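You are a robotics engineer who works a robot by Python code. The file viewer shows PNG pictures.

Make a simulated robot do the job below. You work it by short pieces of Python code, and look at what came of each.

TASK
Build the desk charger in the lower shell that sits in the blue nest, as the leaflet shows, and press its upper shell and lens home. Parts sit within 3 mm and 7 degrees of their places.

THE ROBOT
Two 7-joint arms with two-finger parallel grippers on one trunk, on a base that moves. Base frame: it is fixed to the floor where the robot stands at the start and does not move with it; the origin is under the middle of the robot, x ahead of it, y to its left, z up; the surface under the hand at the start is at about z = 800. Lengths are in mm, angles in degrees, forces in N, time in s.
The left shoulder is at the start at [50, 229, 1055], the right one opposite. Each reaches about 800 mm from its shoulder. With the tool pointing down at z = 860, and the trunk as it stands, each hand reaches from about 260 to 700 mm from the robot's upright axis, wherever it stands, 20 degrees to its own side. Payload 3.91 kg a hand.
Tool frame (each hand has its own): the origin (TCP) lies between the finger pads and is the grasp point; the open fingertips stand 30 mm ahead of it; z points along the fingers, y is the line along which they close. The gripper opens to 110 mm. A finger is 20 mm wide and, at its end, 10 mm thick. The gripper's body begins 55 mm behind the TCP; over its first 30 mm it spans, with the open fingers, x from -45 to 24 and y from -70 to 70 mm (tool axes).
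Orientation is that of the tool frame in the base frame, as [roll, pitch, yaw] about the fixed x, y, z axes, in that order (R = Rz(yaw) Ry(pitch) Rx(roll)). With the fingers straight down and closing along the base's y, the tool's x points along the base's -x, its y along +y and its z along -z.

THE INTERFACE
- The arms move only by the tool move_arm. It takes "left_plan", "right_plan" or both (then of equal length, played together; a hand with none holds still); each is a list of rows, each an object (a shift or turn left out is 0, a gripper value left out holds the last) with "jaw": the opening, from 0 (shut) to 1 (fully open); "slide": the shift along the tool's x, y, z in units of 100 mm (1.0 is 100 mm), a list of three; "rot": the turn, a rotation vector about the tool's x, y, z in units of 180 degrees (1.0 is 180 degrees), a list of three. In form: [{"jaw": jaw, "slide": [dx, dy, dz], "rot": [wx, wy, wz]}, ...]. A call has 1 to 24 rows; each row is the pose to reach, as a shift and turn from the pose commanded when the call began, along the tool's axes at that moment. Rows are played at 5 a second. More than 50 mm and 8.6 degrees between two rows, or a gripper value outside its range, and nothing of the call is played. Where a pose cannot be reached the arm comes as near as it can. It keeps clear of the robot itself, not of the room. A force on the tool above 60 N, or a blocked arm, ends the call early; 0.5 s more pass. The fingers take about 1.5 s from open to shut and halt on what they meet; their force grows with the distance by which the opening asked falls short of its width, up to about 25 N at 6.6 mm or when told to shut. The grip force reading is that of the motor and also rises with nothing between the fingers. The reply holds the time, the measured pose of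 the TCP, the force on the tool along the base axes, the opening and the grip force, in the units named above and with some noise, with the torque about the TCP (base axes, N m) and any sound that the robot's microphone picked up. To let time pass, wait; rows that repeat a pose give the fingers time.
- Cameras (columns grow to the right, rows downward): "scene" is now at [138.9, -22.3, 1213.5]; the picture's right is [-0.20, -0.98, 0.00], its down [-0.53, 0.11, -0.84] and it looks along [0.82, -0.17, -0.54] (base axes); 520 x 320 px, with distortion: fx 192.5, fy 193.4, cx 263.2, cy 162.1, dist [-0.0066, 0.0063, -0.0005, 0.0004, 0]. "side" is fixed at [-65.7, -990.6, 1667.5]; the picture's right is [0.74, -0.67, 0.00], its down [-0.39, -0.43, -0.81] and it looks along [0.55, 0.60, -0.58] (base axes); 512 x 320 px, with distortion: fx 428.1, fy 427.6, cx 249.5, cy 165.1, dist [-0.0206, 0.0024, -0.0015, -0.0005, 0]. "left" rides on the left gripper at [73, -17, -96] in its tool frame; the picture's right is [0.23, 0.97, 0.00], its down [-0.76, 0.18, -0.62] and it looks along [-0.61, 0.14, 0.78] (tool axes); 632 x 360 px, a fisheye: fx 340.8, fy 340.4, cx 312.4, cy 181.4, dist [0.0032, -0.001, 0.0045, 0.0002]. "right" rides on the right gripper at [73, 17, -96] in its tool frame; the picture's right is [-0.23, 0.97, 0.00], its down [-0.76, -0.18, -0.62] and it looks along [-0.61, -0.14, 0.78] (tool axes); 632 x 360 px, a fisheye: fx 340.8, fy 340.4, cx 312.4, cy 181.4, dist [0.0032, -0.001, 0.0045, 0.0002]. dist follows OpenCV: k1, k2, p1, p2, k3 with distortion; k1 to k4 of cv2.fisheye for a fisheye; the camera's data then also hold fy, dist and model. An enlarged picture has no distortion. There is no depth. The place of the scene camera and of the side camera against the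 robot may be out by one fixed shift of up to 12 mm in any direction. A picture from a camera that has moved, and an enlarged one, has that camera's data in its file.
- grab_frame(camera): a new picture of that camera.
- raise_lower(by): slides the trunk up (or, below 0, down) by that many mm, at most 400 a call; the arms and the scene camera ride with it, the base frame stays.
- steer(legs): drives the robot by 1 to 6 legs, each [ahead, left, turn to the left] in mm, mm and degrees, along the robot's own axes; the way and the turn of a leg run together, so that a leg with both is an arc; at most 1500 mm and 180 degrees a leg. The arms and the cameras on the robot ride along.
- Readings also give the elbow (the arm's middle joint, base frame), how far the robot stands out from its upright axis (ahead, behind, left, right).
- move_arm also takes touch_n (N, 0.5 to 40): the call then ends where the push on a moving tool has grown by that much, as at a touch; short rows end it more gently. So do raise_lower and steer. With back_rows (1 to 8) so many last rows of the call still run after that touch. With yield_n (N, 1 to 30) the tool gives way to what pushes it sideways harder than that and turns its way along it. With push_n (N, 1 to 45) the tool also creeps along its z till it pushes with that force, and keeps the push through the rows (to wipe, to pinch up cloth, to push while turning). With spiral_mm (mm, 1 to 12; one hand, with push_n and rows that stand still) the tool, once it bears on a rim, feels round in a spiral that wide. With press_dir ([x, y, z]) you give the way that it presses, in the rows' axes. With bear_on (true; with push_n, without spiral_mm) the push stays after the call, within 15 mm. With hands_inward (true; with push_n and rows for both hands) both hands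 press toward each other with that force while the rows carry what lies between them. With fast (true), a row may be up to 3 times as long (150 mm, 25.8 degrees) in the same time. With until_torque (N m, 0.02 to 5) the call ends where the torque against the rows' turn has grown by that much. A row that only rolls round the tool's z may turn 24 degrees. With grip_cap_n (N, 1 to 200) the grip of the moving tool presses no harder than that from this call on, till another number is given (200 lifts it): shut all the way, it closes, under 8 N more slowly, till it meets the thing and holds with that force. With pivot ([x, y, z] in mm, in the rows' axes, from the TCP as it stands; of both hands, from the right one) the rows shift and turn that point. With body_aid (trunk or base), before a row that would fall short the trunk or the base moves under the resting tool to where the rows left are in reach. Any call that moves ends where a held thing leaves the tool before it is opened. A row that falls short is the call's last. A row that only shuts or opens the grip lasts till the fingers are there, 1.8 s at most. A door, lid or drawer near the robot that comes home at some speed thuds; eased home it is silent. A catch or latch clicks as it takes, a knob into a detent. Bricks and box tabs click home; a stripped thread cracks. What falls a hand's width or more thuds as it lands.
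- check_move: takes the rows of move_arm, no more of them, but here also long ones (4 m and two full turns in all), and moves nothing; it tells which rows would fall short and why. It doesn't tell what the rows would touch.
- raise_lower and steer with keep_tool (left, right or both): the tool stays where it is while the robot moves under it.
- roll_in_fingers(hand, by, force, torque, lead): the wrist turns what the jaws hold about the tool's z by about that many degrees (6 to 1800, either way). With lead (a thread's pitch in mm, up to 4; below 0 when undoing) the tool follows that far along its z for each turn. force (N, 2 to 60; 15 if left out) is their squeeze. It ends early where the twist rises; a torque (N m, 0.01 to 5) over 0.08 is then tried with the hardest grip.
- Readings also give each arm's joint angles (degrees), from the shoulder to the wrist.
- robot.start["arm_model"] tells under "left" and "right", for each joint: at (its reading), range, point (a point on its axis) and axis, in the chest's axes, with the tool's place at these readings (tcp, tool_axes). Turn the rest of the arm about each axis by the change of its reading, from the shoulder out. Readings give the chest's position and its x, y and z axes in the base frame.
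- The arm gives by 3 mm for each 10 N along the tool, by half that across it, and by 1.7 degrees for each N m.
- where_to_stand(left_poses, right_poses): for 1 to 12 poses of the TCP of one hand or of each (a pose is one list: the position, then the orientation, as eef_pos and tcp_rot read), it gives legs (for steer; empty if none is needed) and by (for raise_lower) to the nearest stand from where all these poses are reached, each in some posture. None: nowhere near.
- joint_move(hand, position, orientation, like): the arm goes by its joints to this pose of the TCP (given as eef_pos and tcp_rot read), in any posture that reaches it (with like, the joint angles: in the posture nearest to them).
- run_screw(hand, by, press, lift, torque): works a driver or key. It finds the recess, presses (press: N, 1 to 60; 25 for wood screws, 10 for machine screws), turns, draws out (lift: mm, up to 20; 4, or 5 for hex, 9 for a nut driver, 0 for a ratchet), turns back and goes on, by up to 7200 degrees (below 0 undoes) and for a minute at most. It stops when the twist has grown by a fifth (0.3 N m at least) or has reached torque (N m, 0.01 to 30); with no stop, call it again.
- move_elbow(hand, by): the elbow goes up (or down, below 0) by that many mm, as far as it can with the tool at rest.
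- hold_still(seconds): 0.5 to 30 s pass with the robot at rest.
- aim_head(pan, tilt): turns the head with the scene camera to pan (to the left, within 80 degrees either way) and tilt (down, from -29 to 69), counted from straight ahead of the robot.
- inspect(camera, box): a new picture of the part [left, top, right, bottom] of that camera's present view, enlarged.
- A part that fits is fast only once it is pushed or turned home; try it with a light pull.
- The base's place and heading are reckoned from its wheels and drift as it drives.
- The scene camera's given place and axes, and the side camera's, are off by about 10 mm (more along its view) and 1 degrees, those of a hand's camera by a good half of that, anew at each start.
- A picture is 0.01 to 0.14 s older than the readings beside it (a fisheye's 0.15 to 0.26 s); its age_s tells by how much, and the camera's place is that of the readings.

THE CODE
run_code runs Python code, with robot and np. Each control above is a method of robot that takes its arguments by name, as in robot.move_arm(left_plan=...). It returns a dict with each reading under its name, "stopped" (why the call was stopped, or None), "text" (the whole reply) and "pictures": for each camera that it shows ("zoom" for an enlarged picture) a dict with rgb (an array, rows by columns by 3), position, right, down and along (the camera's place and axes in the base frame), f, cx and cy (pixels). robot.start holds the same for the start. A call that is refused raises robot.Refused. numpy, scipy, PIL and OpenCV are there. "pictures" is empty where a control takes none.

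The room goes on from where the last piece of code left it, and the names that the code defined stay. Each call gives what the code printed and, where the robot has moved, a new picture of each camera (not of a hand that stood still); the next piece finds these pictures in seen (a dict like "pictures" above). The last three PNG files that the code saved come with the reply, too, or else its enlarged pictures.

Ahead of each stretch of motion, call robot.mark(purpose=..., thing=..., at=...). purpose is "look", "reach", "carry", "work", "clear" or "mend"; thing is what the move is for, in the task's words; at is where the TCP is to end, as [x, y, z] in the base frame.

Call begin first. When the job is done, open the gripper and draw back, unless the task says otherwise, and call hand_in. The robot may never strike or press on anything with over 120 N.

Request:
begin()

```text
The code runs in /workdir/runs/start0.
time_s: 0.0
left_eef_pos: [512.5, 264.2, 1037.9]
left_tcp_rot: [180.0, -0.1, 180.0]
left_force: [0.4, 0.4, -0.1]
left_ft_torque: [-0.01, -0.01, 0.0]
left_finger_gap: 110.3
left_grip_force: 0.1
left_joint angles: [99.1, 41.6, -71.6, 79.2, -87.5, 115.2, -140.7]
left_elbow: [289.7, 419.6, 1097.8]
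right_eef_pos: [510.7, -193.7, 1044.5]
right_tcp_rot: [180.0, 0.0, -179.9]
right_force: [0.4, -0.7, 0.5]
right_ft_torque: [-0.04, -0.02, -0.01]
right_finger_gap: 110.0
right_grip_force: 0.0
right_joint angles: [99.4, 33.1, -70.9, 79.2, -86.3, 115.2, -131.7]
right_elbow: [314.0, -381.5, 1104.5]
trunk travel left (down, up): [-275.0, 228.0]
robot x, y, heading: [-2.6, 3.5, 0.0]
stands out: [561.0, 295.0, 490.0, 454.0]
chest position: [0.6, -1.4, 1055.1]
chest axes: [[1.0, 0.0, 0.0], [0.0, 1.0, 0.0], [0.0, 0.0, 1.0]]
head pan, tilt: [-11.5, 33.0]
at 0 s; pictures: scene, right, left, side
```

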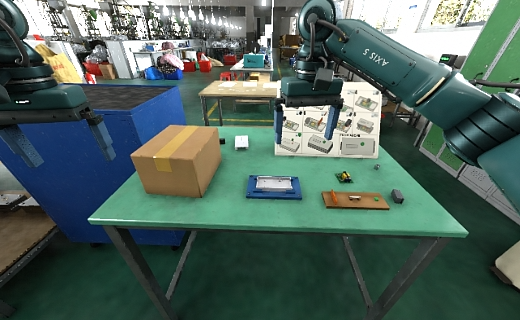

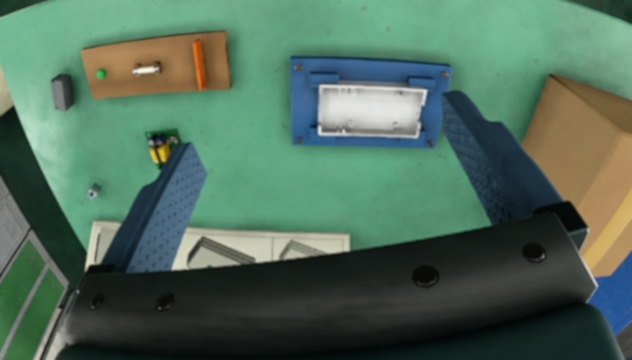

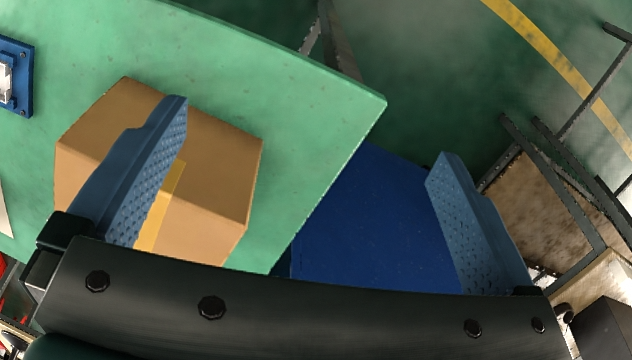

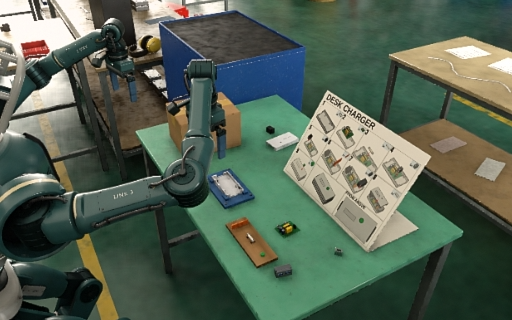

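```python
from PIL import Image
import cv2
def save(p,name,scale=1):
    im=Image.fromarray(p['rgb'])
    if scale!=1: im=im.resize((im.width*scale,im.height*scale),Image.LANCZOS)
    im.save(name)
r=robot.inspect(camera='side',box=[280,85,440,255])
print(r['text']); 
print({k:v for k,v in r['pictures']['zoom'].items() if k!='rgb'}, r['pictures']['zoom']['rgb'].shape)
save(r['pictures']['zoom'],'a.png')
r=robot.inspect(camera='scene',box=[270,75,390,165])
save(r['pictures']['zoom'],'b.png')
print(robot.start.keys())
print(robot.start['arm_model'])
```

```text
1.87 times; it has an f, cx and cy of its own
{'position': array([ -65.7, -990.6, 1667.5]), 'right': array([ 0.7384, -0.6743,  0.    ]), 'down': array([-0.3941, -0.4316, -0.8114]), 'along': array([ 0.5472,  0.5992, -0.5844]), 'f': 800.5, 'cx': 48.2, 'cy': 150.3, 'age_s': 0.096} (320, 512, 3)
dict_keys(['stopped', 'text', 'time_s', 'left_eef_pos', 'left_tcp_rot', 'left_force', 'left_ft_torque', 'left_finger_gap', 'left_grip_force', 'left_joint angles', 'left_elbow', 'right_eef_pos', 'right_tcp_rot', 'right_force', 'right_ft_torque', 'right_finger_gap', 'right_grip_force', 'right_joint angles', 'right_elbow', 'trunk travel left (down, up)', 'robot x, y, heading', 'stands out', 'chest position', 'chest axes', 'head pan, tilt', 'pictures', 'arm_model'])
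{'left': {'at': [99.06, 41.58, -71.63, 79.24, -87.52, 115.16, -140.66], 'range': [[-66.0, 170.0], [-23.0, 147.0], [-147.0, 147.0], [2.0, 144.0], [-164.0, 164.0], [-115.0, 115.0], [-172.0, 172.0]], 'point': [[50.0, 164.6, 0.0], [50.0, 229.0, 0.0], [118.7, 290.7, 11.0], [290.4, 420.5, 44.7], [370.0, 381.2, 86.3], [512.9, 264.2, 173.1], [512.9, 264.2, 118.1]], 'axis': [[0.0, -1.0, 0.0], [-0.1575, 0.0, 0.9875], [-0.7387, -0.6636, -0.1178], [0.356, -0.2358, -0.9042], [-0.7002, 0.5735, -0.4252], [0.6337, 0.7736, -0.0001], [0.0, 0.0002, 1.0]], 'slides': [False, False, False, False, False, False, False], 'tcp': [512.9, 264.2, -16.9], 'tool_axes': [[-1.0, -0.0004, 0.0], [-0.0004, 1.0, -0.0002], [0.0, -0.0002, -1.0]]}, 'right': {'at': [99.41, 33.06, -70.92, 79.21, -86.3, 115.16, -131.68], 'range': [[-66.0, 170.0], [-23.0, 147.0], [-147.0, 147.0], [2.0, 144.0], [-164.0, 164.0], [-115.0, 115.0], [-172.0, 172.0]], 'point': [[50.0, -164.6, 0.0], [50.0, -229.0, 0.0], [126.9, -279.7, 12.7], [315.4, -382.3, 50.6], [387.7, -331.0, 92.6], [510.5, -193.1, 179.4], [510.5, -193.1, 124.4]], 'axis': [[0.0, -1.0, 0.0], [0.1636, 0.0, -0.9865], [0.8268, -0.5455, 0.1371], [-0.3305, -0.274, 0.9032], [0.6018, 0.676, 0.4253], [-0.7469, 0.665, 0.0], [0.0001, 0.0, -1.0]], 'slides': [False, False, False, False, False, False, False], 'tcp': [510.5, -193.1, -10.6], 'tool_axes': [[-1.0, 0.0, -0.0001], [0.0, 1.0, 0.0], [0.0001, 0.0, -1.0]]}}
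at 0 s; pictures: a.png, b.png
```

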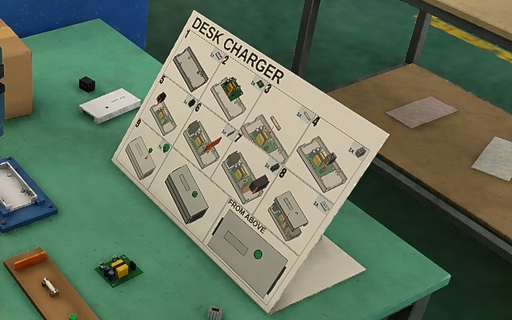

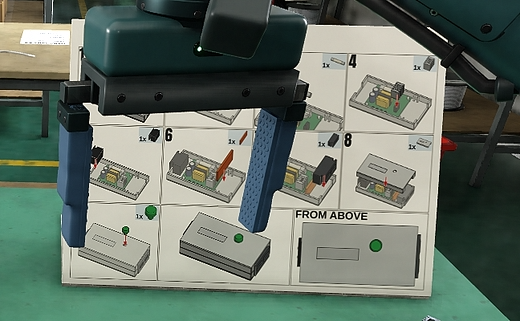

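```python
def zoom(cam,box,name=None,scale=2):
    r=robot.inspect(camera=cam,box=box)
    p=r['pictures']['zoom']
    if name: save(p,name,scale)
    return p
zoom('side',[305,100,375,150],'a.png')
zoom('side',[345,125,430,190],'b.png')
zoom('side',[285,130,365,190],'c.png')
```

```text
at 0 s; pictures: a.png, b.png, c.png
```

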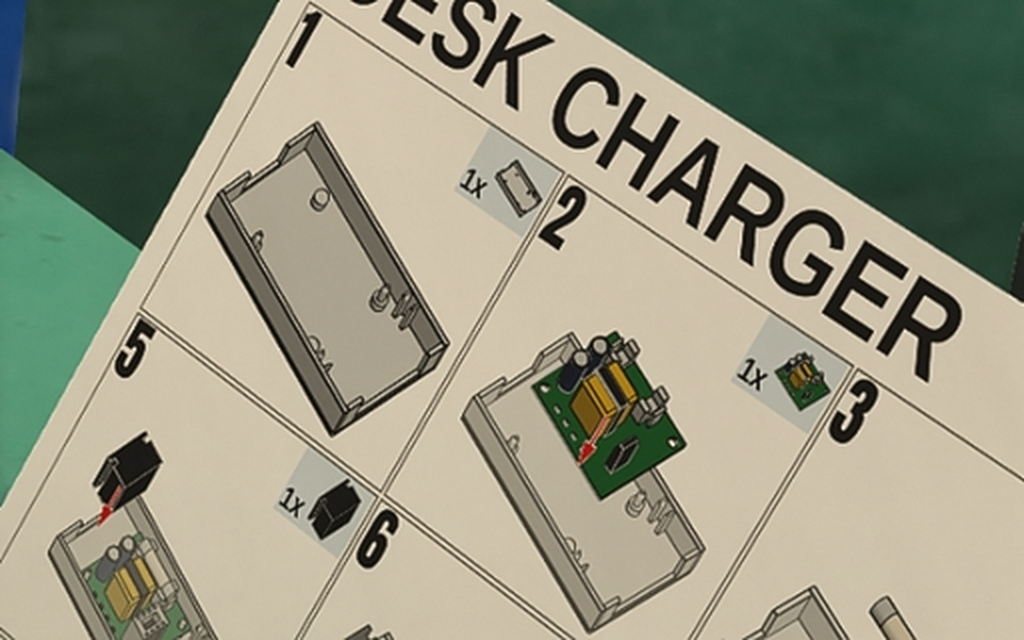

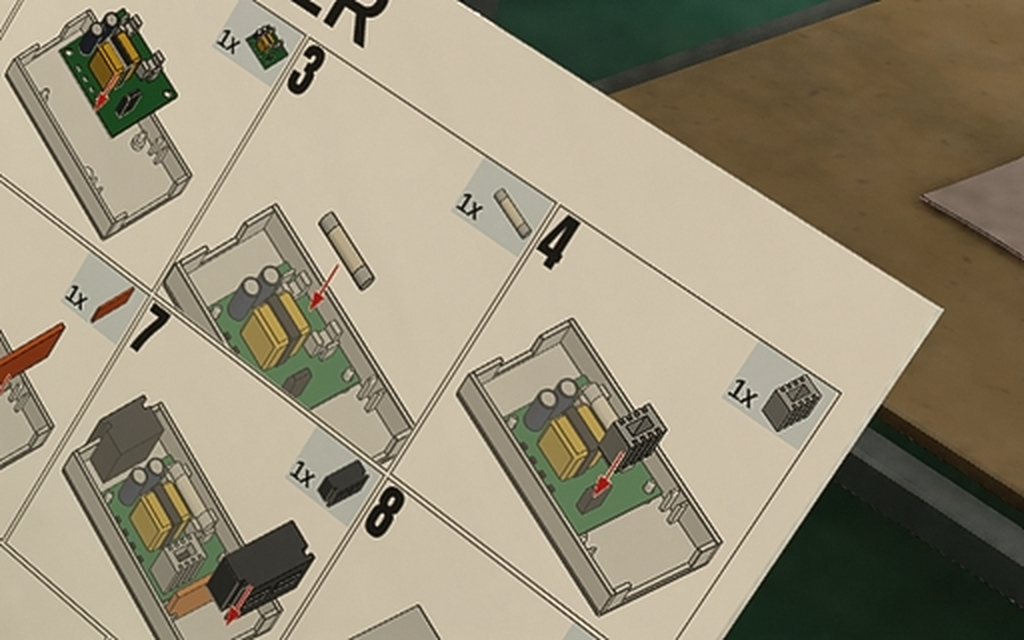

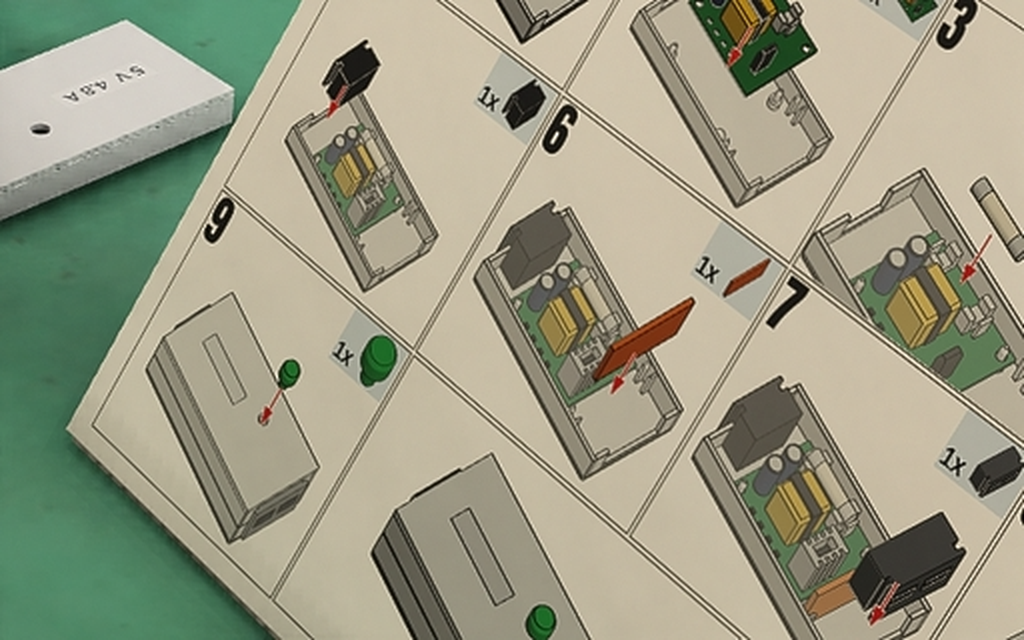

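```python
zoom('scene',[325,80,385,120],'a.png')
zoom('scene',[275,105,335,145],'b.png')
zoom('scene',[320,105,385,160],'c.png')
```

```text
at 0 s; pictures: a.png, b.png, c.png
```

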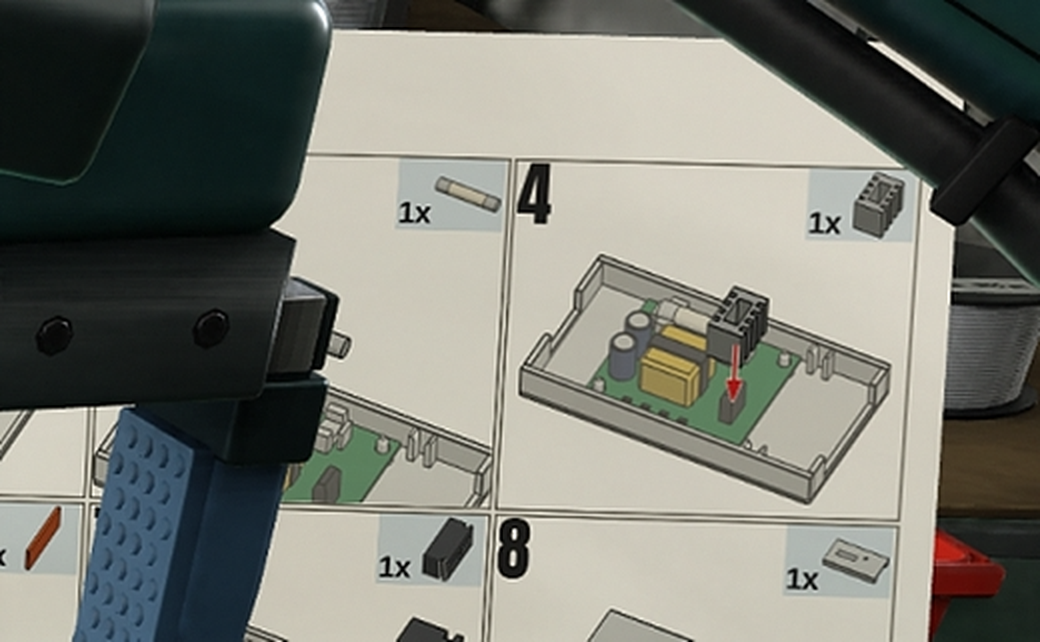

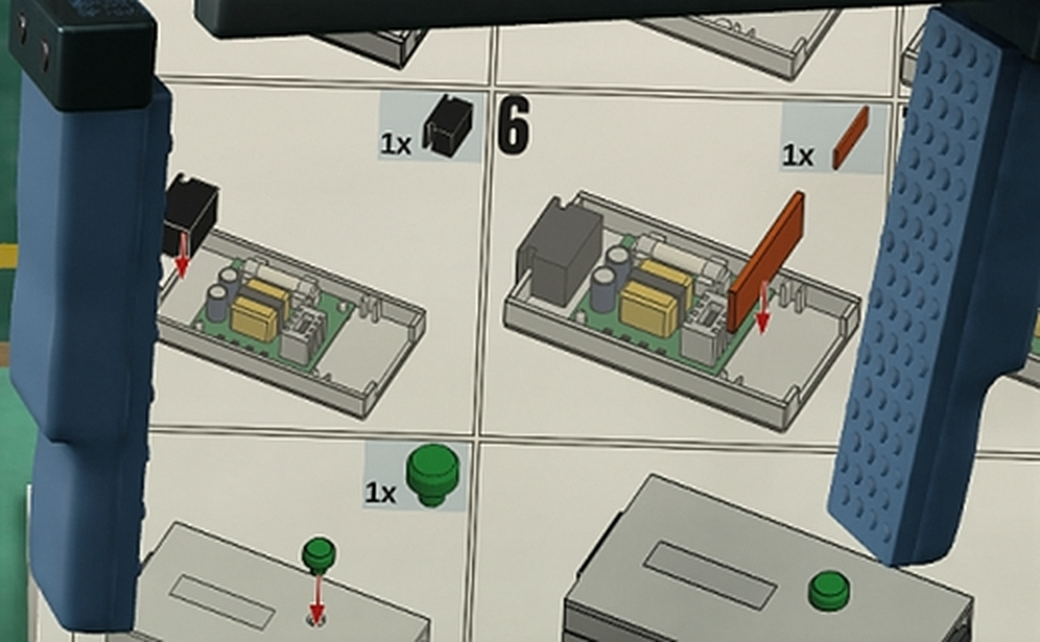

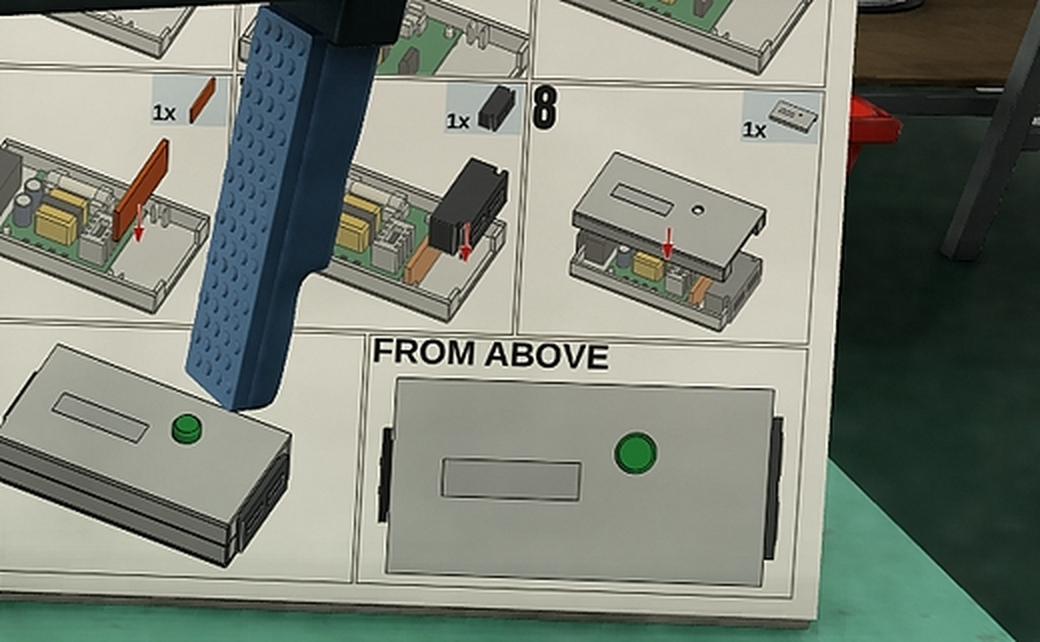

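```python
zoom('right',[280,45,460,155],'a.png')
zoom('right',[40,20,240,125],'b.png')
zoom('right',[70,115,220,210],'c.png')
```

```text
at 0 s; pictures: a.png, b.png, c.png
```

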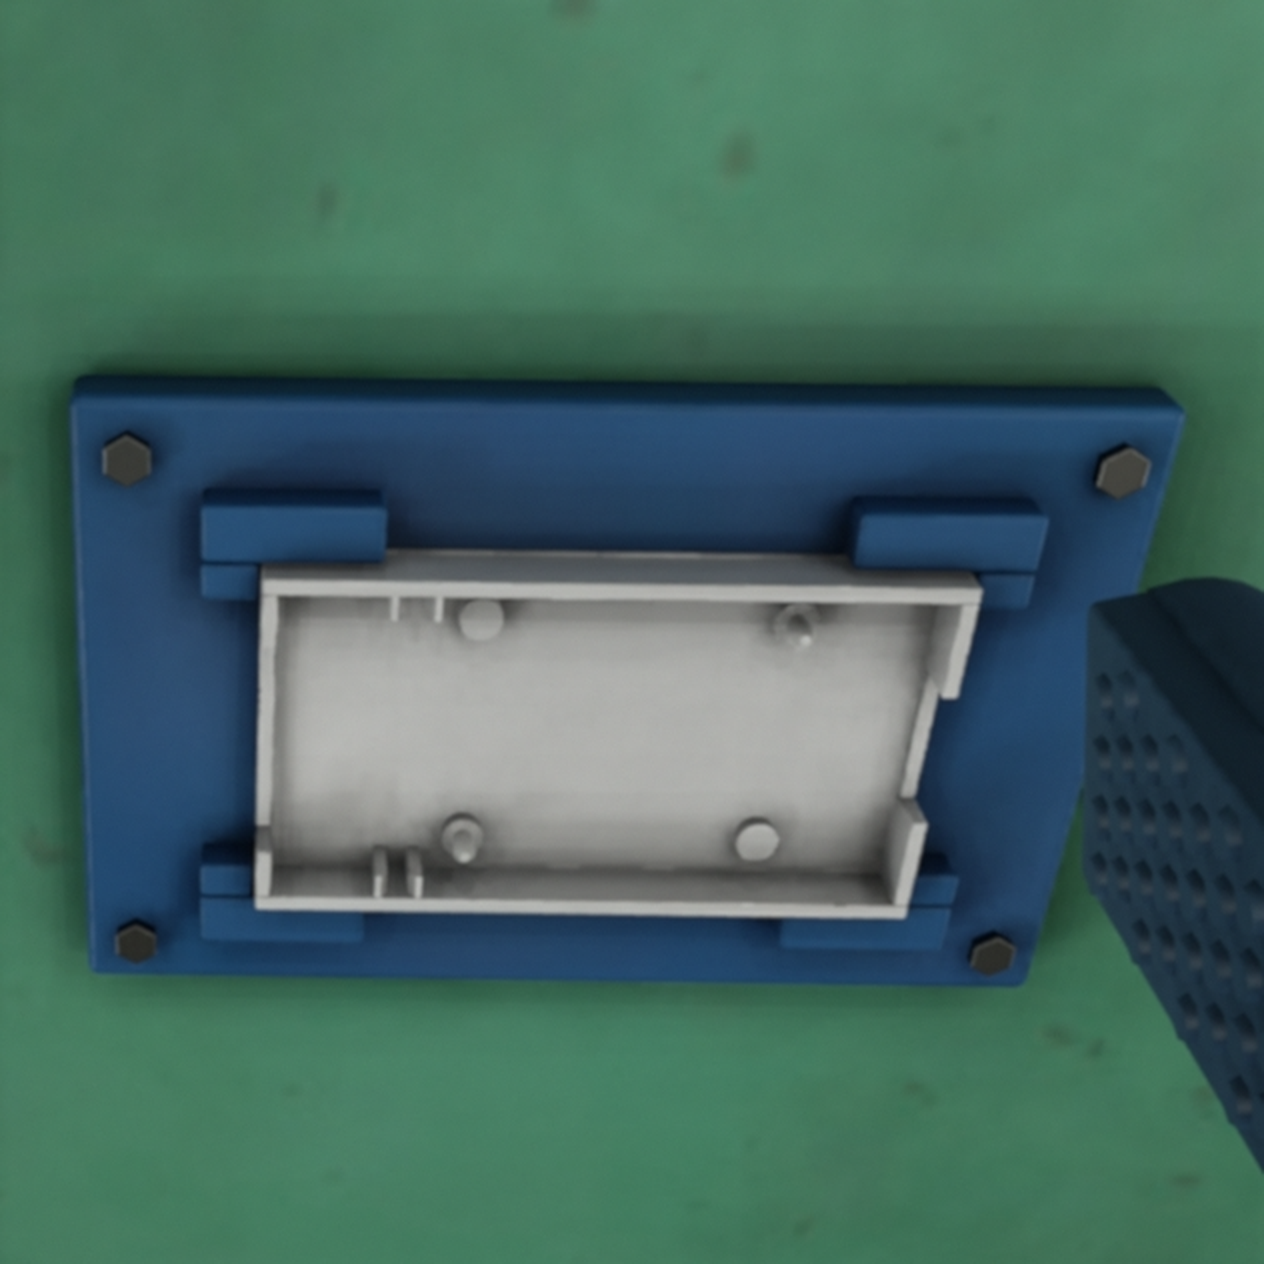

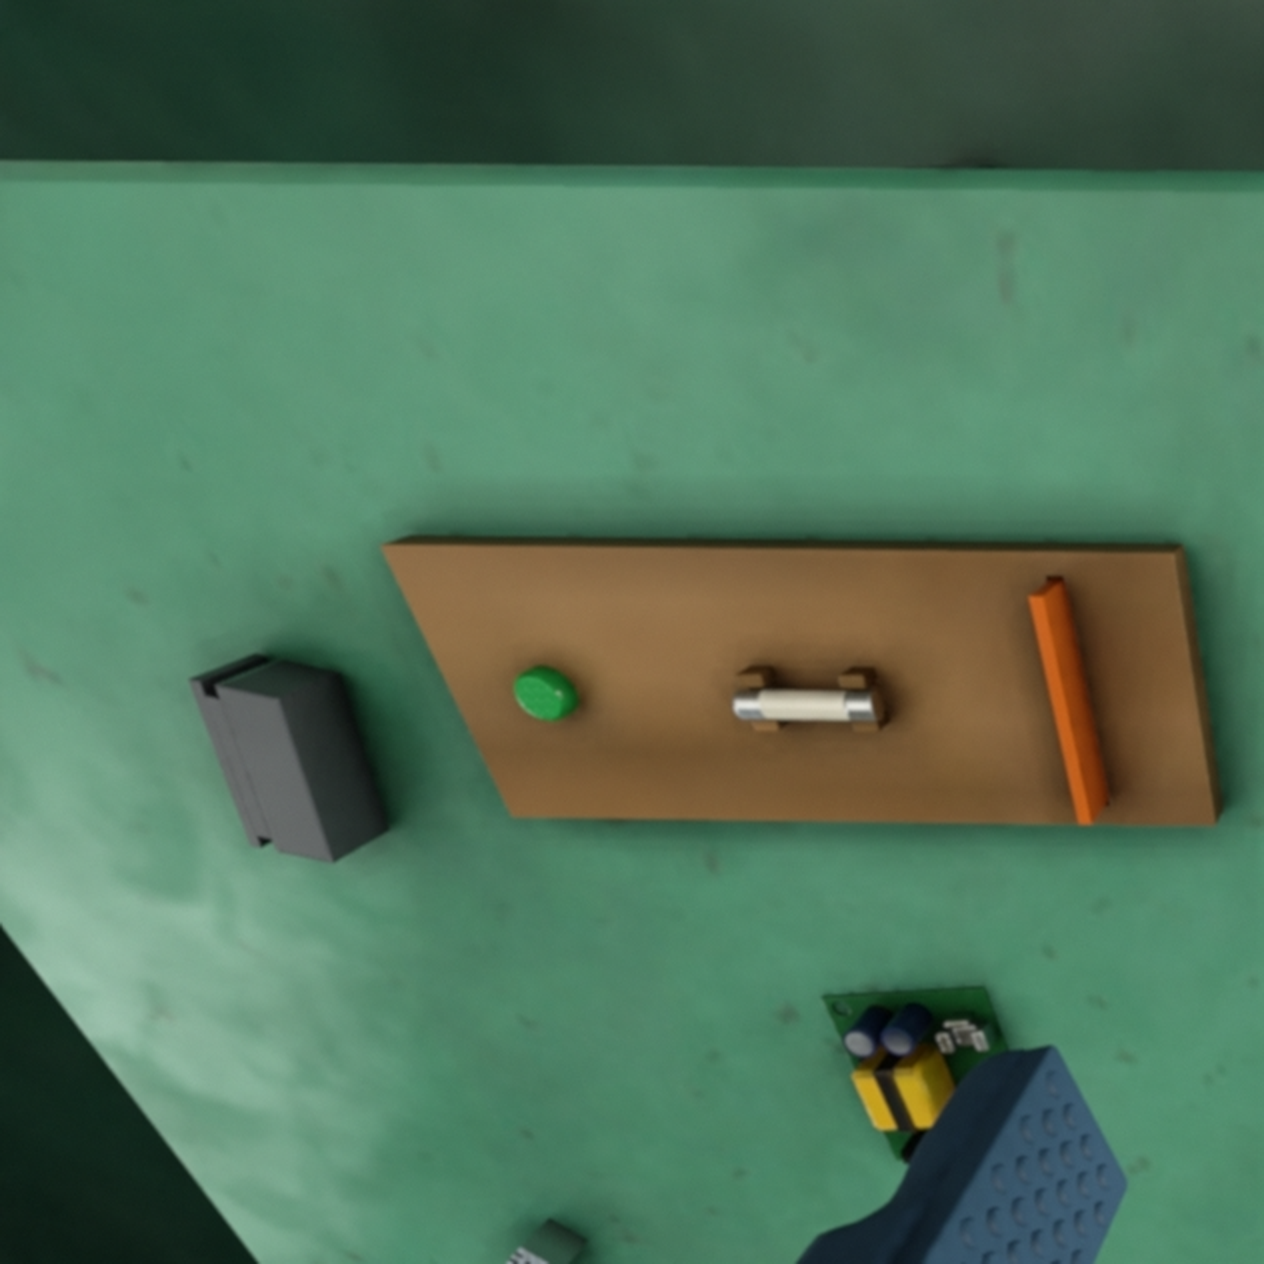

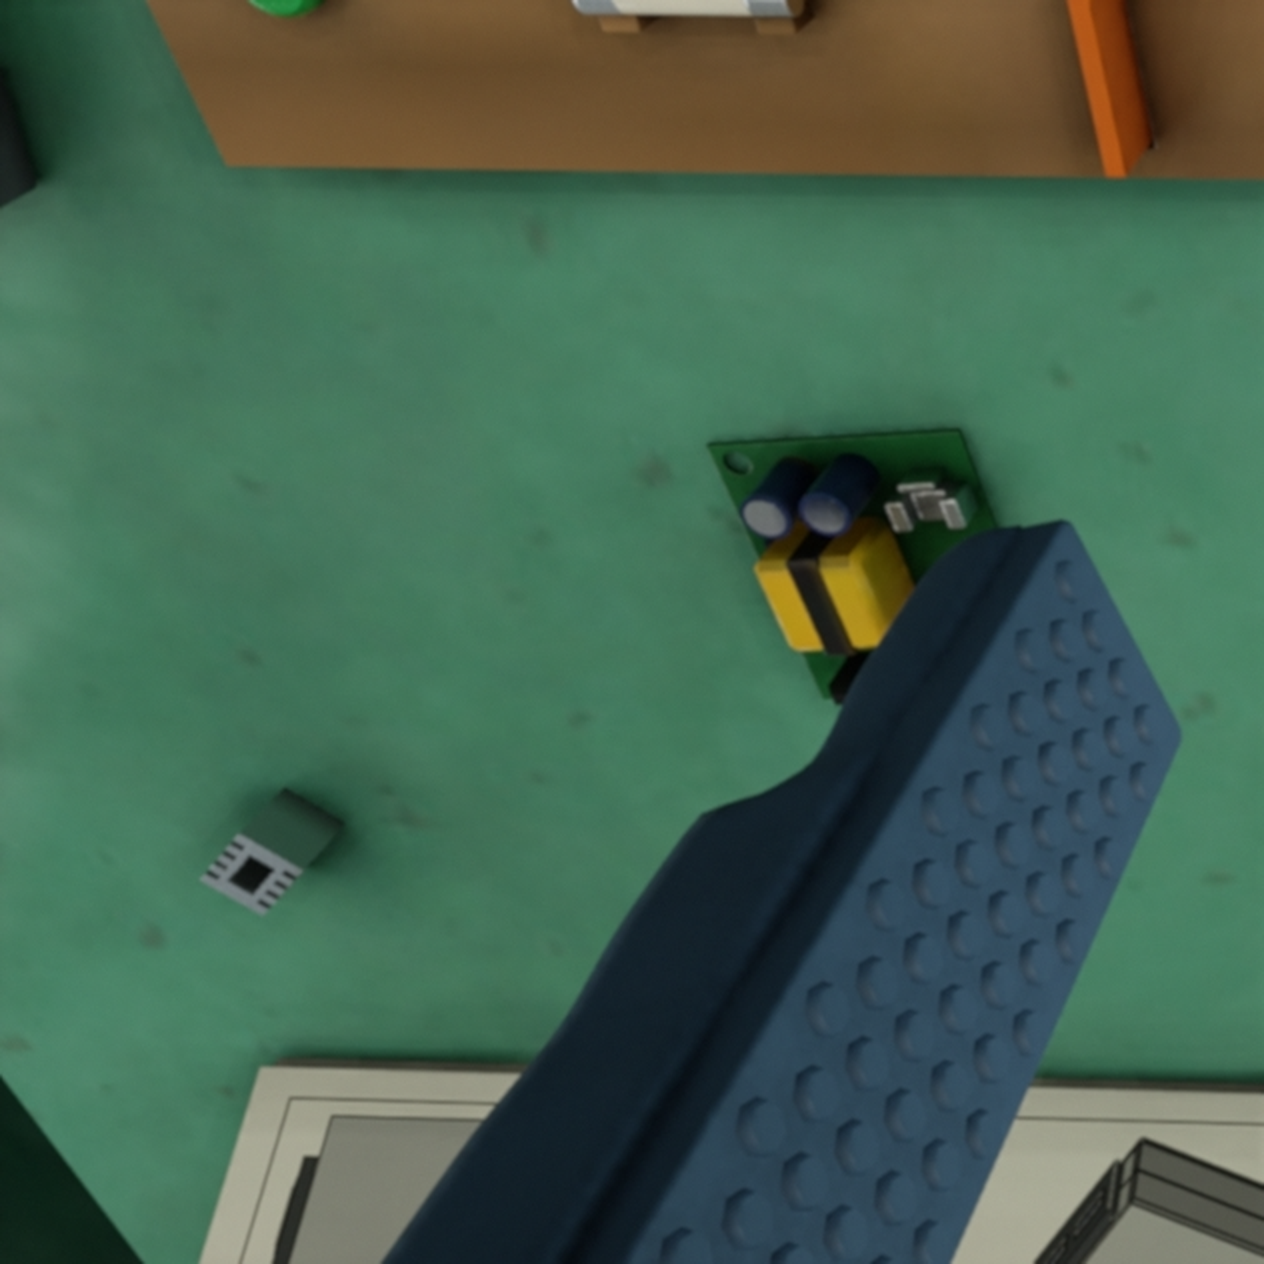

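```python
zoom('scene',[240,165,310,205],'a.png')
zoom('scene',[315,158,410,215],'b.png')
zoom('scene',[205,125,265,160],'c.png')
```

```text
at 0 s; pictures: a.png, b.png, c.png
```

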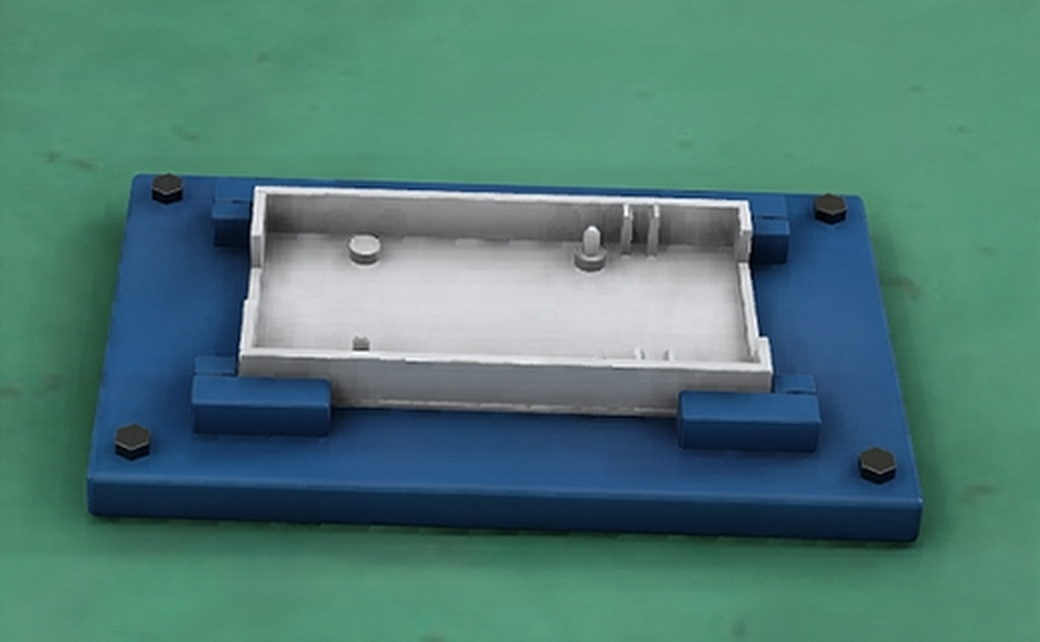

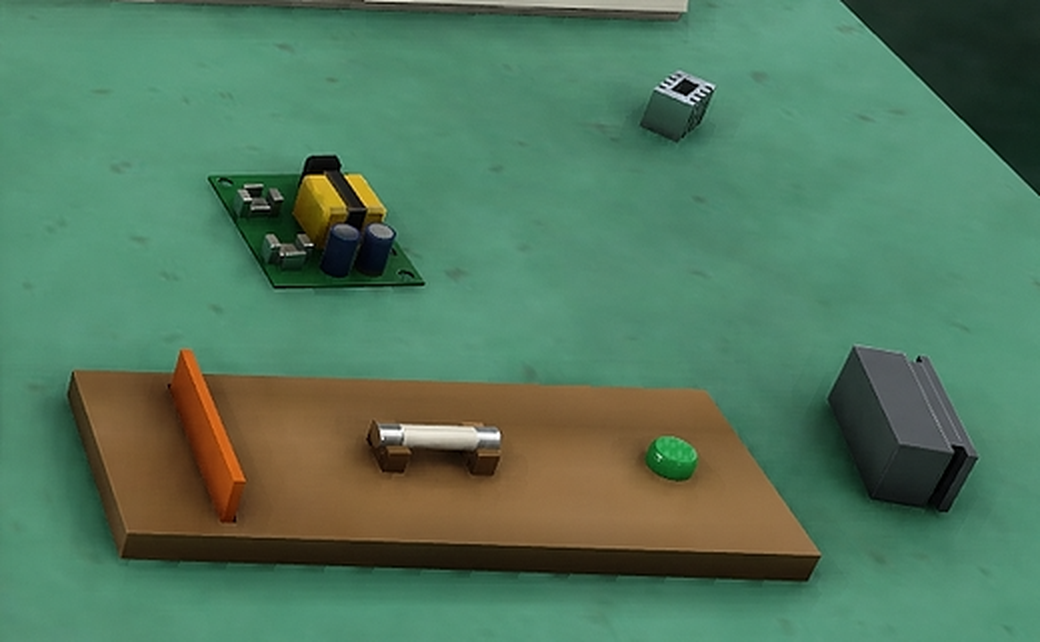

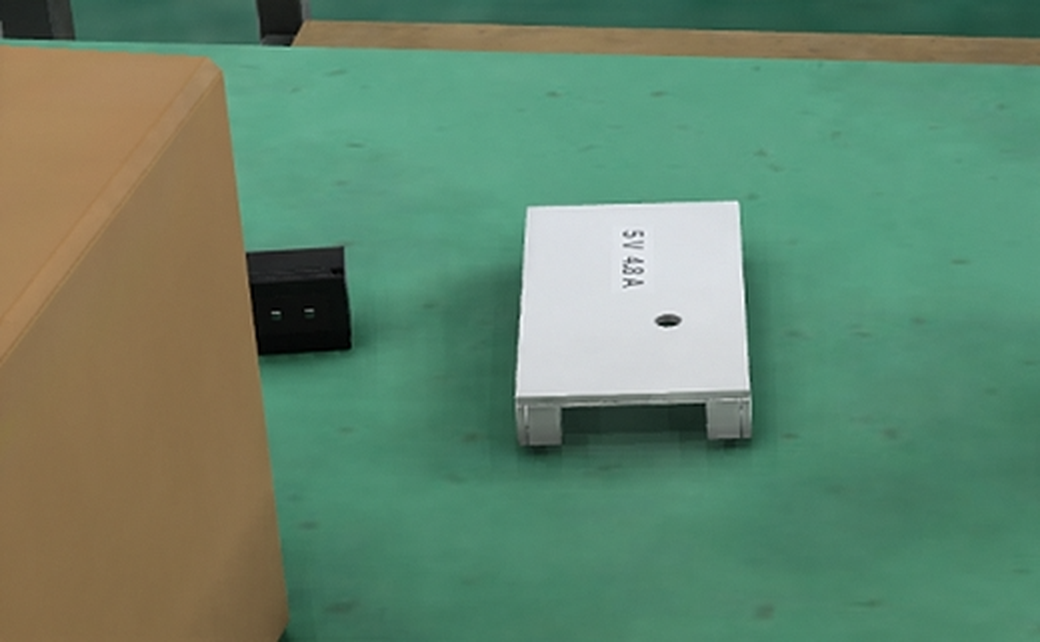

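```python
zoom('side',[195,165,270,212],'a.png')
zoom('side',[215,210,350,285],'b.png')
zoom('side',[250,118,310,155],'c.png')
```

```text
at 0 s; pictures: a.png, b.png, c.png
```

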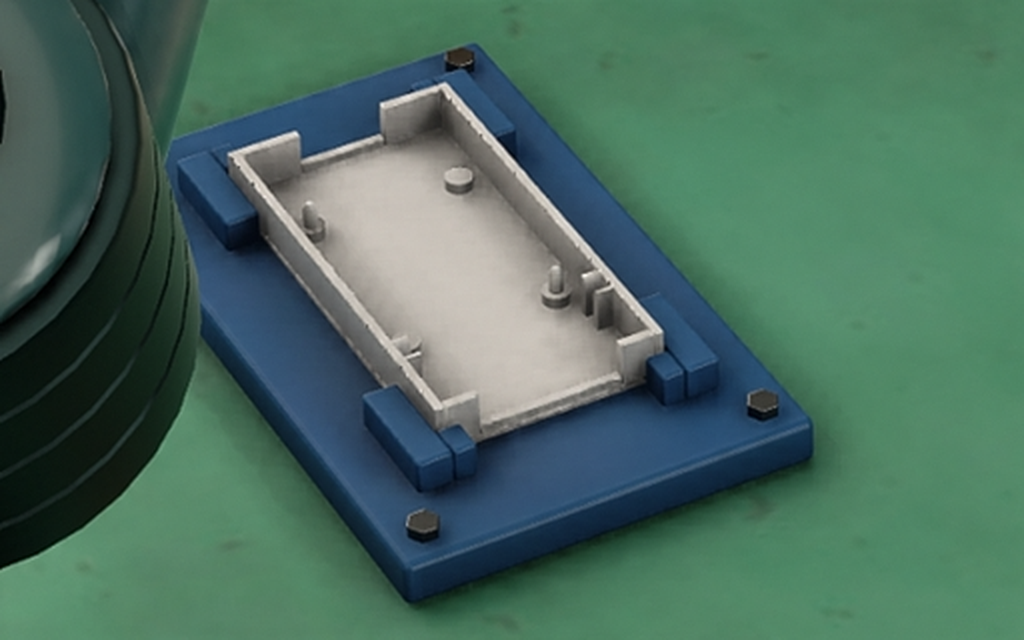

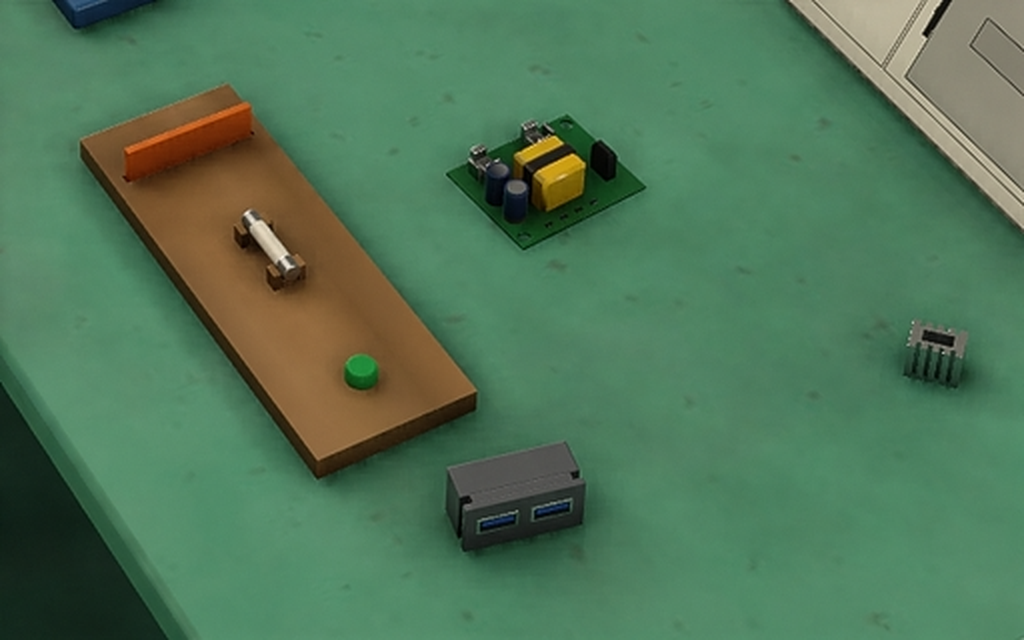

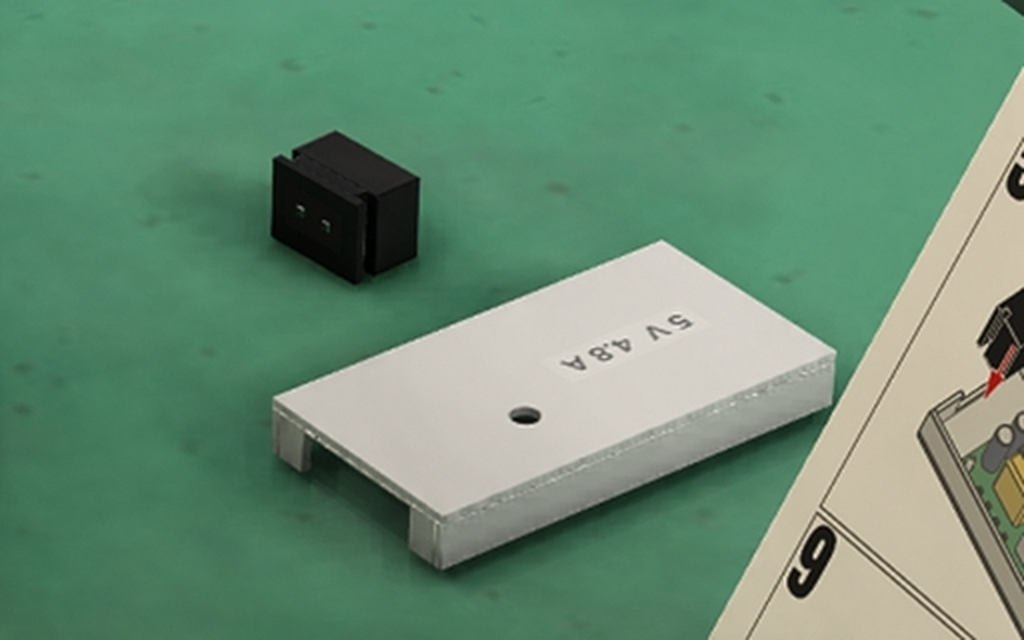

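```python
from scipy.spatial.transform import Rotation as Rot
from scipy.optimize import least_squares
np.set_printoptions(precision=2,suppress=True,linewidth=160)
P={}
STATE={'last':robot.start}
def Rof(rpy): return Rot.from_euler('xyz',rpy,degrees=True).as_matrix()
def Z(key,cam,box,name=None,scale=2):
    r=robot.inspect(camera=cam,box=box)
    p=dict(r['pictures']['zoom']); p['cam']=cam; p['scale']=scale
    if cam in('left','right'):
        s=STATE['last']
        p['tp']=np.array(s[cam+'_eef_pos'],float); p['tR']=Rof(s[cam+'_tcp_rot'])
    P[key]=p
    if name: save(p,name,scale)
    return p
r=robot.grab_frame(camera='right'); print(r.keys(), r['text'])
p=r['pictures']['right']; print({k:v for k,v in p.items() if k!='rgb'})
p=Z('r0_nest','right',[280,45,460,155]); print({k:v for k,v in p.items() if k!='rgb'}, p['rgb'].shape)
p=Z('r0_tray','right',[40,20,240,125]); print({k:v for k,v in p.items() if k!='rgb'})
p=Z('r0_board','right',[70,115,220,210]); 
Z('s0_nest','scene',[240,165,310,205]);Z('s0_parts','scene',[315,158,410,215]);Z('s0_top','scene',[205,125,265,160])
Z('d0_nest','side',[195,165,270,212]);Z('d0_parts','side',[215,210,350,285]);Z('d0_top','side',[250,118,310,155])
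for k in ['s0_nest','d0_nest']: print({kk:v for kk,v in P[k].items() if kk!='rgb'})
print(robot.start['right_eef_pos'],robot.start['right_tcp_rot'])
for c in ['scene','side','left','right']:
    print(c,{k:v for k,v in robot.start['pictures'][c].items() if k!='rgb'})
import inspect as _i
print([m for m in dir(robot) if not m.startswith('_')])
```

```text
dict_keys(['stopped', 'text', 'taken', 'pictures']) taken
{'position': array([ 439. , -175.9, 1139.3]), 'right': array([ 0.23,  0.97, -0.  ]), 'down': array([ 0.76, -0.18,  0.62]), 'along': array([ 0.61, -0.14, -0.78]), 'f': 340.8, 'cx': 312.4, 'cy': 181.4, 'fy': 340.4, 'dist': array([ 0., -0.,  0.,  0.]), 'model': 'fisheye', 'age_s': 0.174}
{'position': array([ 439. , -175.9, 1139.3]), 'right': array([ 0.23,  0.97, -0.  ]), 'down': array([ 0.76, -0.18,  0.62]), 'along': array([ 0.61, -0.14, -0.78]), 'f': 1068.4, 'cx': 107.7, 'cy': 599.8, 'age_s': 0.174, 'cam': 'right', 'scale': 2, 'tp': array([ 510.7, -193.7, 1044.5]), 'tR': array([[-1., -0., -0.],
       [-0.,  1.,  0.],
       [ 0.,  0., -1.]])} (632, 632, 3)
{'position': array([ 439. , -175.9, 1139.3]), 'right': array([ 0.23,  0.97, -0.  ]), 'down': array([ 0.76, -0.18,  0.62]), 'along': array([ 0.61, -0.14, -0.78]), 'f': 684.7, 'cx': 780.8, 'cy': 605.7, 'age_s': 0.174, 'cam': 'right', 'scale': 2, 'tp': array([ 510.7, -193.7, 1044.5]), 'tR': array([[-1., -0., -0.],
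       [-0.,  1.,  0.],
       [ 0.,  0., -1.]])}
{'position': array([ 138.9,  -22.3, 1213.5]), 'right': array([-0.2 , -0.98,  0.  ]), 'down': array([-0.53,  0.11, -0.84]), 'along': array([ 0.82, -0.17, -0.54]), 'f': 1429.3, 'cx': 172.2, 'cy': -9.2, 'age_s': 0.023, 'cam': 'scene', 'scale': 2}
{'position': array([ -65.7, -990.6, 1667.5]), 'right': array([ 0.74, -0.67,  0.  ]), 'down': array([-0.39, -0.43, -0.81]), 'along': array([ 0.55,  0.6 , -0.58]), 'f': 2908.6, 'cx': 371.4, 'cy': 0.5, 'age_s': 0.096, 'cam': 'side', 'scale': 2}
[510.7, -193.7, 1044.5] [180.0, 0.0, -179.9]
scene {'position': array([ 138.9,  -22.3, 1213.5]), 'right': array([-0.2 , -0.98,  0.  ]), 'down': array([-0.53,  0.11, -0.84]), 'along': array([ 0.82, -0.17, -0.54]), 'f': 192.5, 'cx': 263.2, 'cy': 162.1, 'fy': 193.4, 'dist': array([-0.01,  0.01, -0.  ,  0.  ,  0.  ]), 'model': 'radial', 'age_s': 0.023}
side {'position': array([ -65.7, -990.6, 1667.5]), 'right': array([ 0.74, -0.67,  0.  ]), 'down': array([-0.39, -0.43, -0.81]), 'along': array([ 0.55,  0.6 , -0.58]), 'f': 428.1, 'cx': 249.5, 'cy': 165.1, 'fy': 427.6, 'dist': array([-0.02,  0.  , -0.  , -0.  ,  0.  ]), 'model': 'radial', 'age_s': 0.096}
left {'position': array([ 439.3,  247.8, 1134.3]), 'right': array([-0.23,  0.97, -0.  ]), 'down': array([0.76, 0.18, 0.62]), 'along': array([ 0.61,  0.14, -0.78]), 'f': 340.8, 'cx': 312.4, 'cy': 181.4, 'fy': 340.4, 'dist': array([ 0., -0.,  0.,  0.]), 'model': 'fisheye', 'age_s': 0.218}
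right {'position': array([ 439. , -175.9, 1139.3]), 'right': array([ 0.23,  0.97, -0.  ]), 'down': array([ 0.76, -0.18,  0.62]), 'along': array([ 0.61, -0.14, -0.78]), 'f': 340.8, 'cx': 312.4, 'cy': 181.4, 'fy': 340.4, 'dist': array([ 0., -0.,  0.,  0.]), 'model': 'fisheye', 'age_s': 0.174}
['Refused', 'start']
at 0 s; pictures: 026_zoom.png, 027_zoom.png, 028_zoom.png
```

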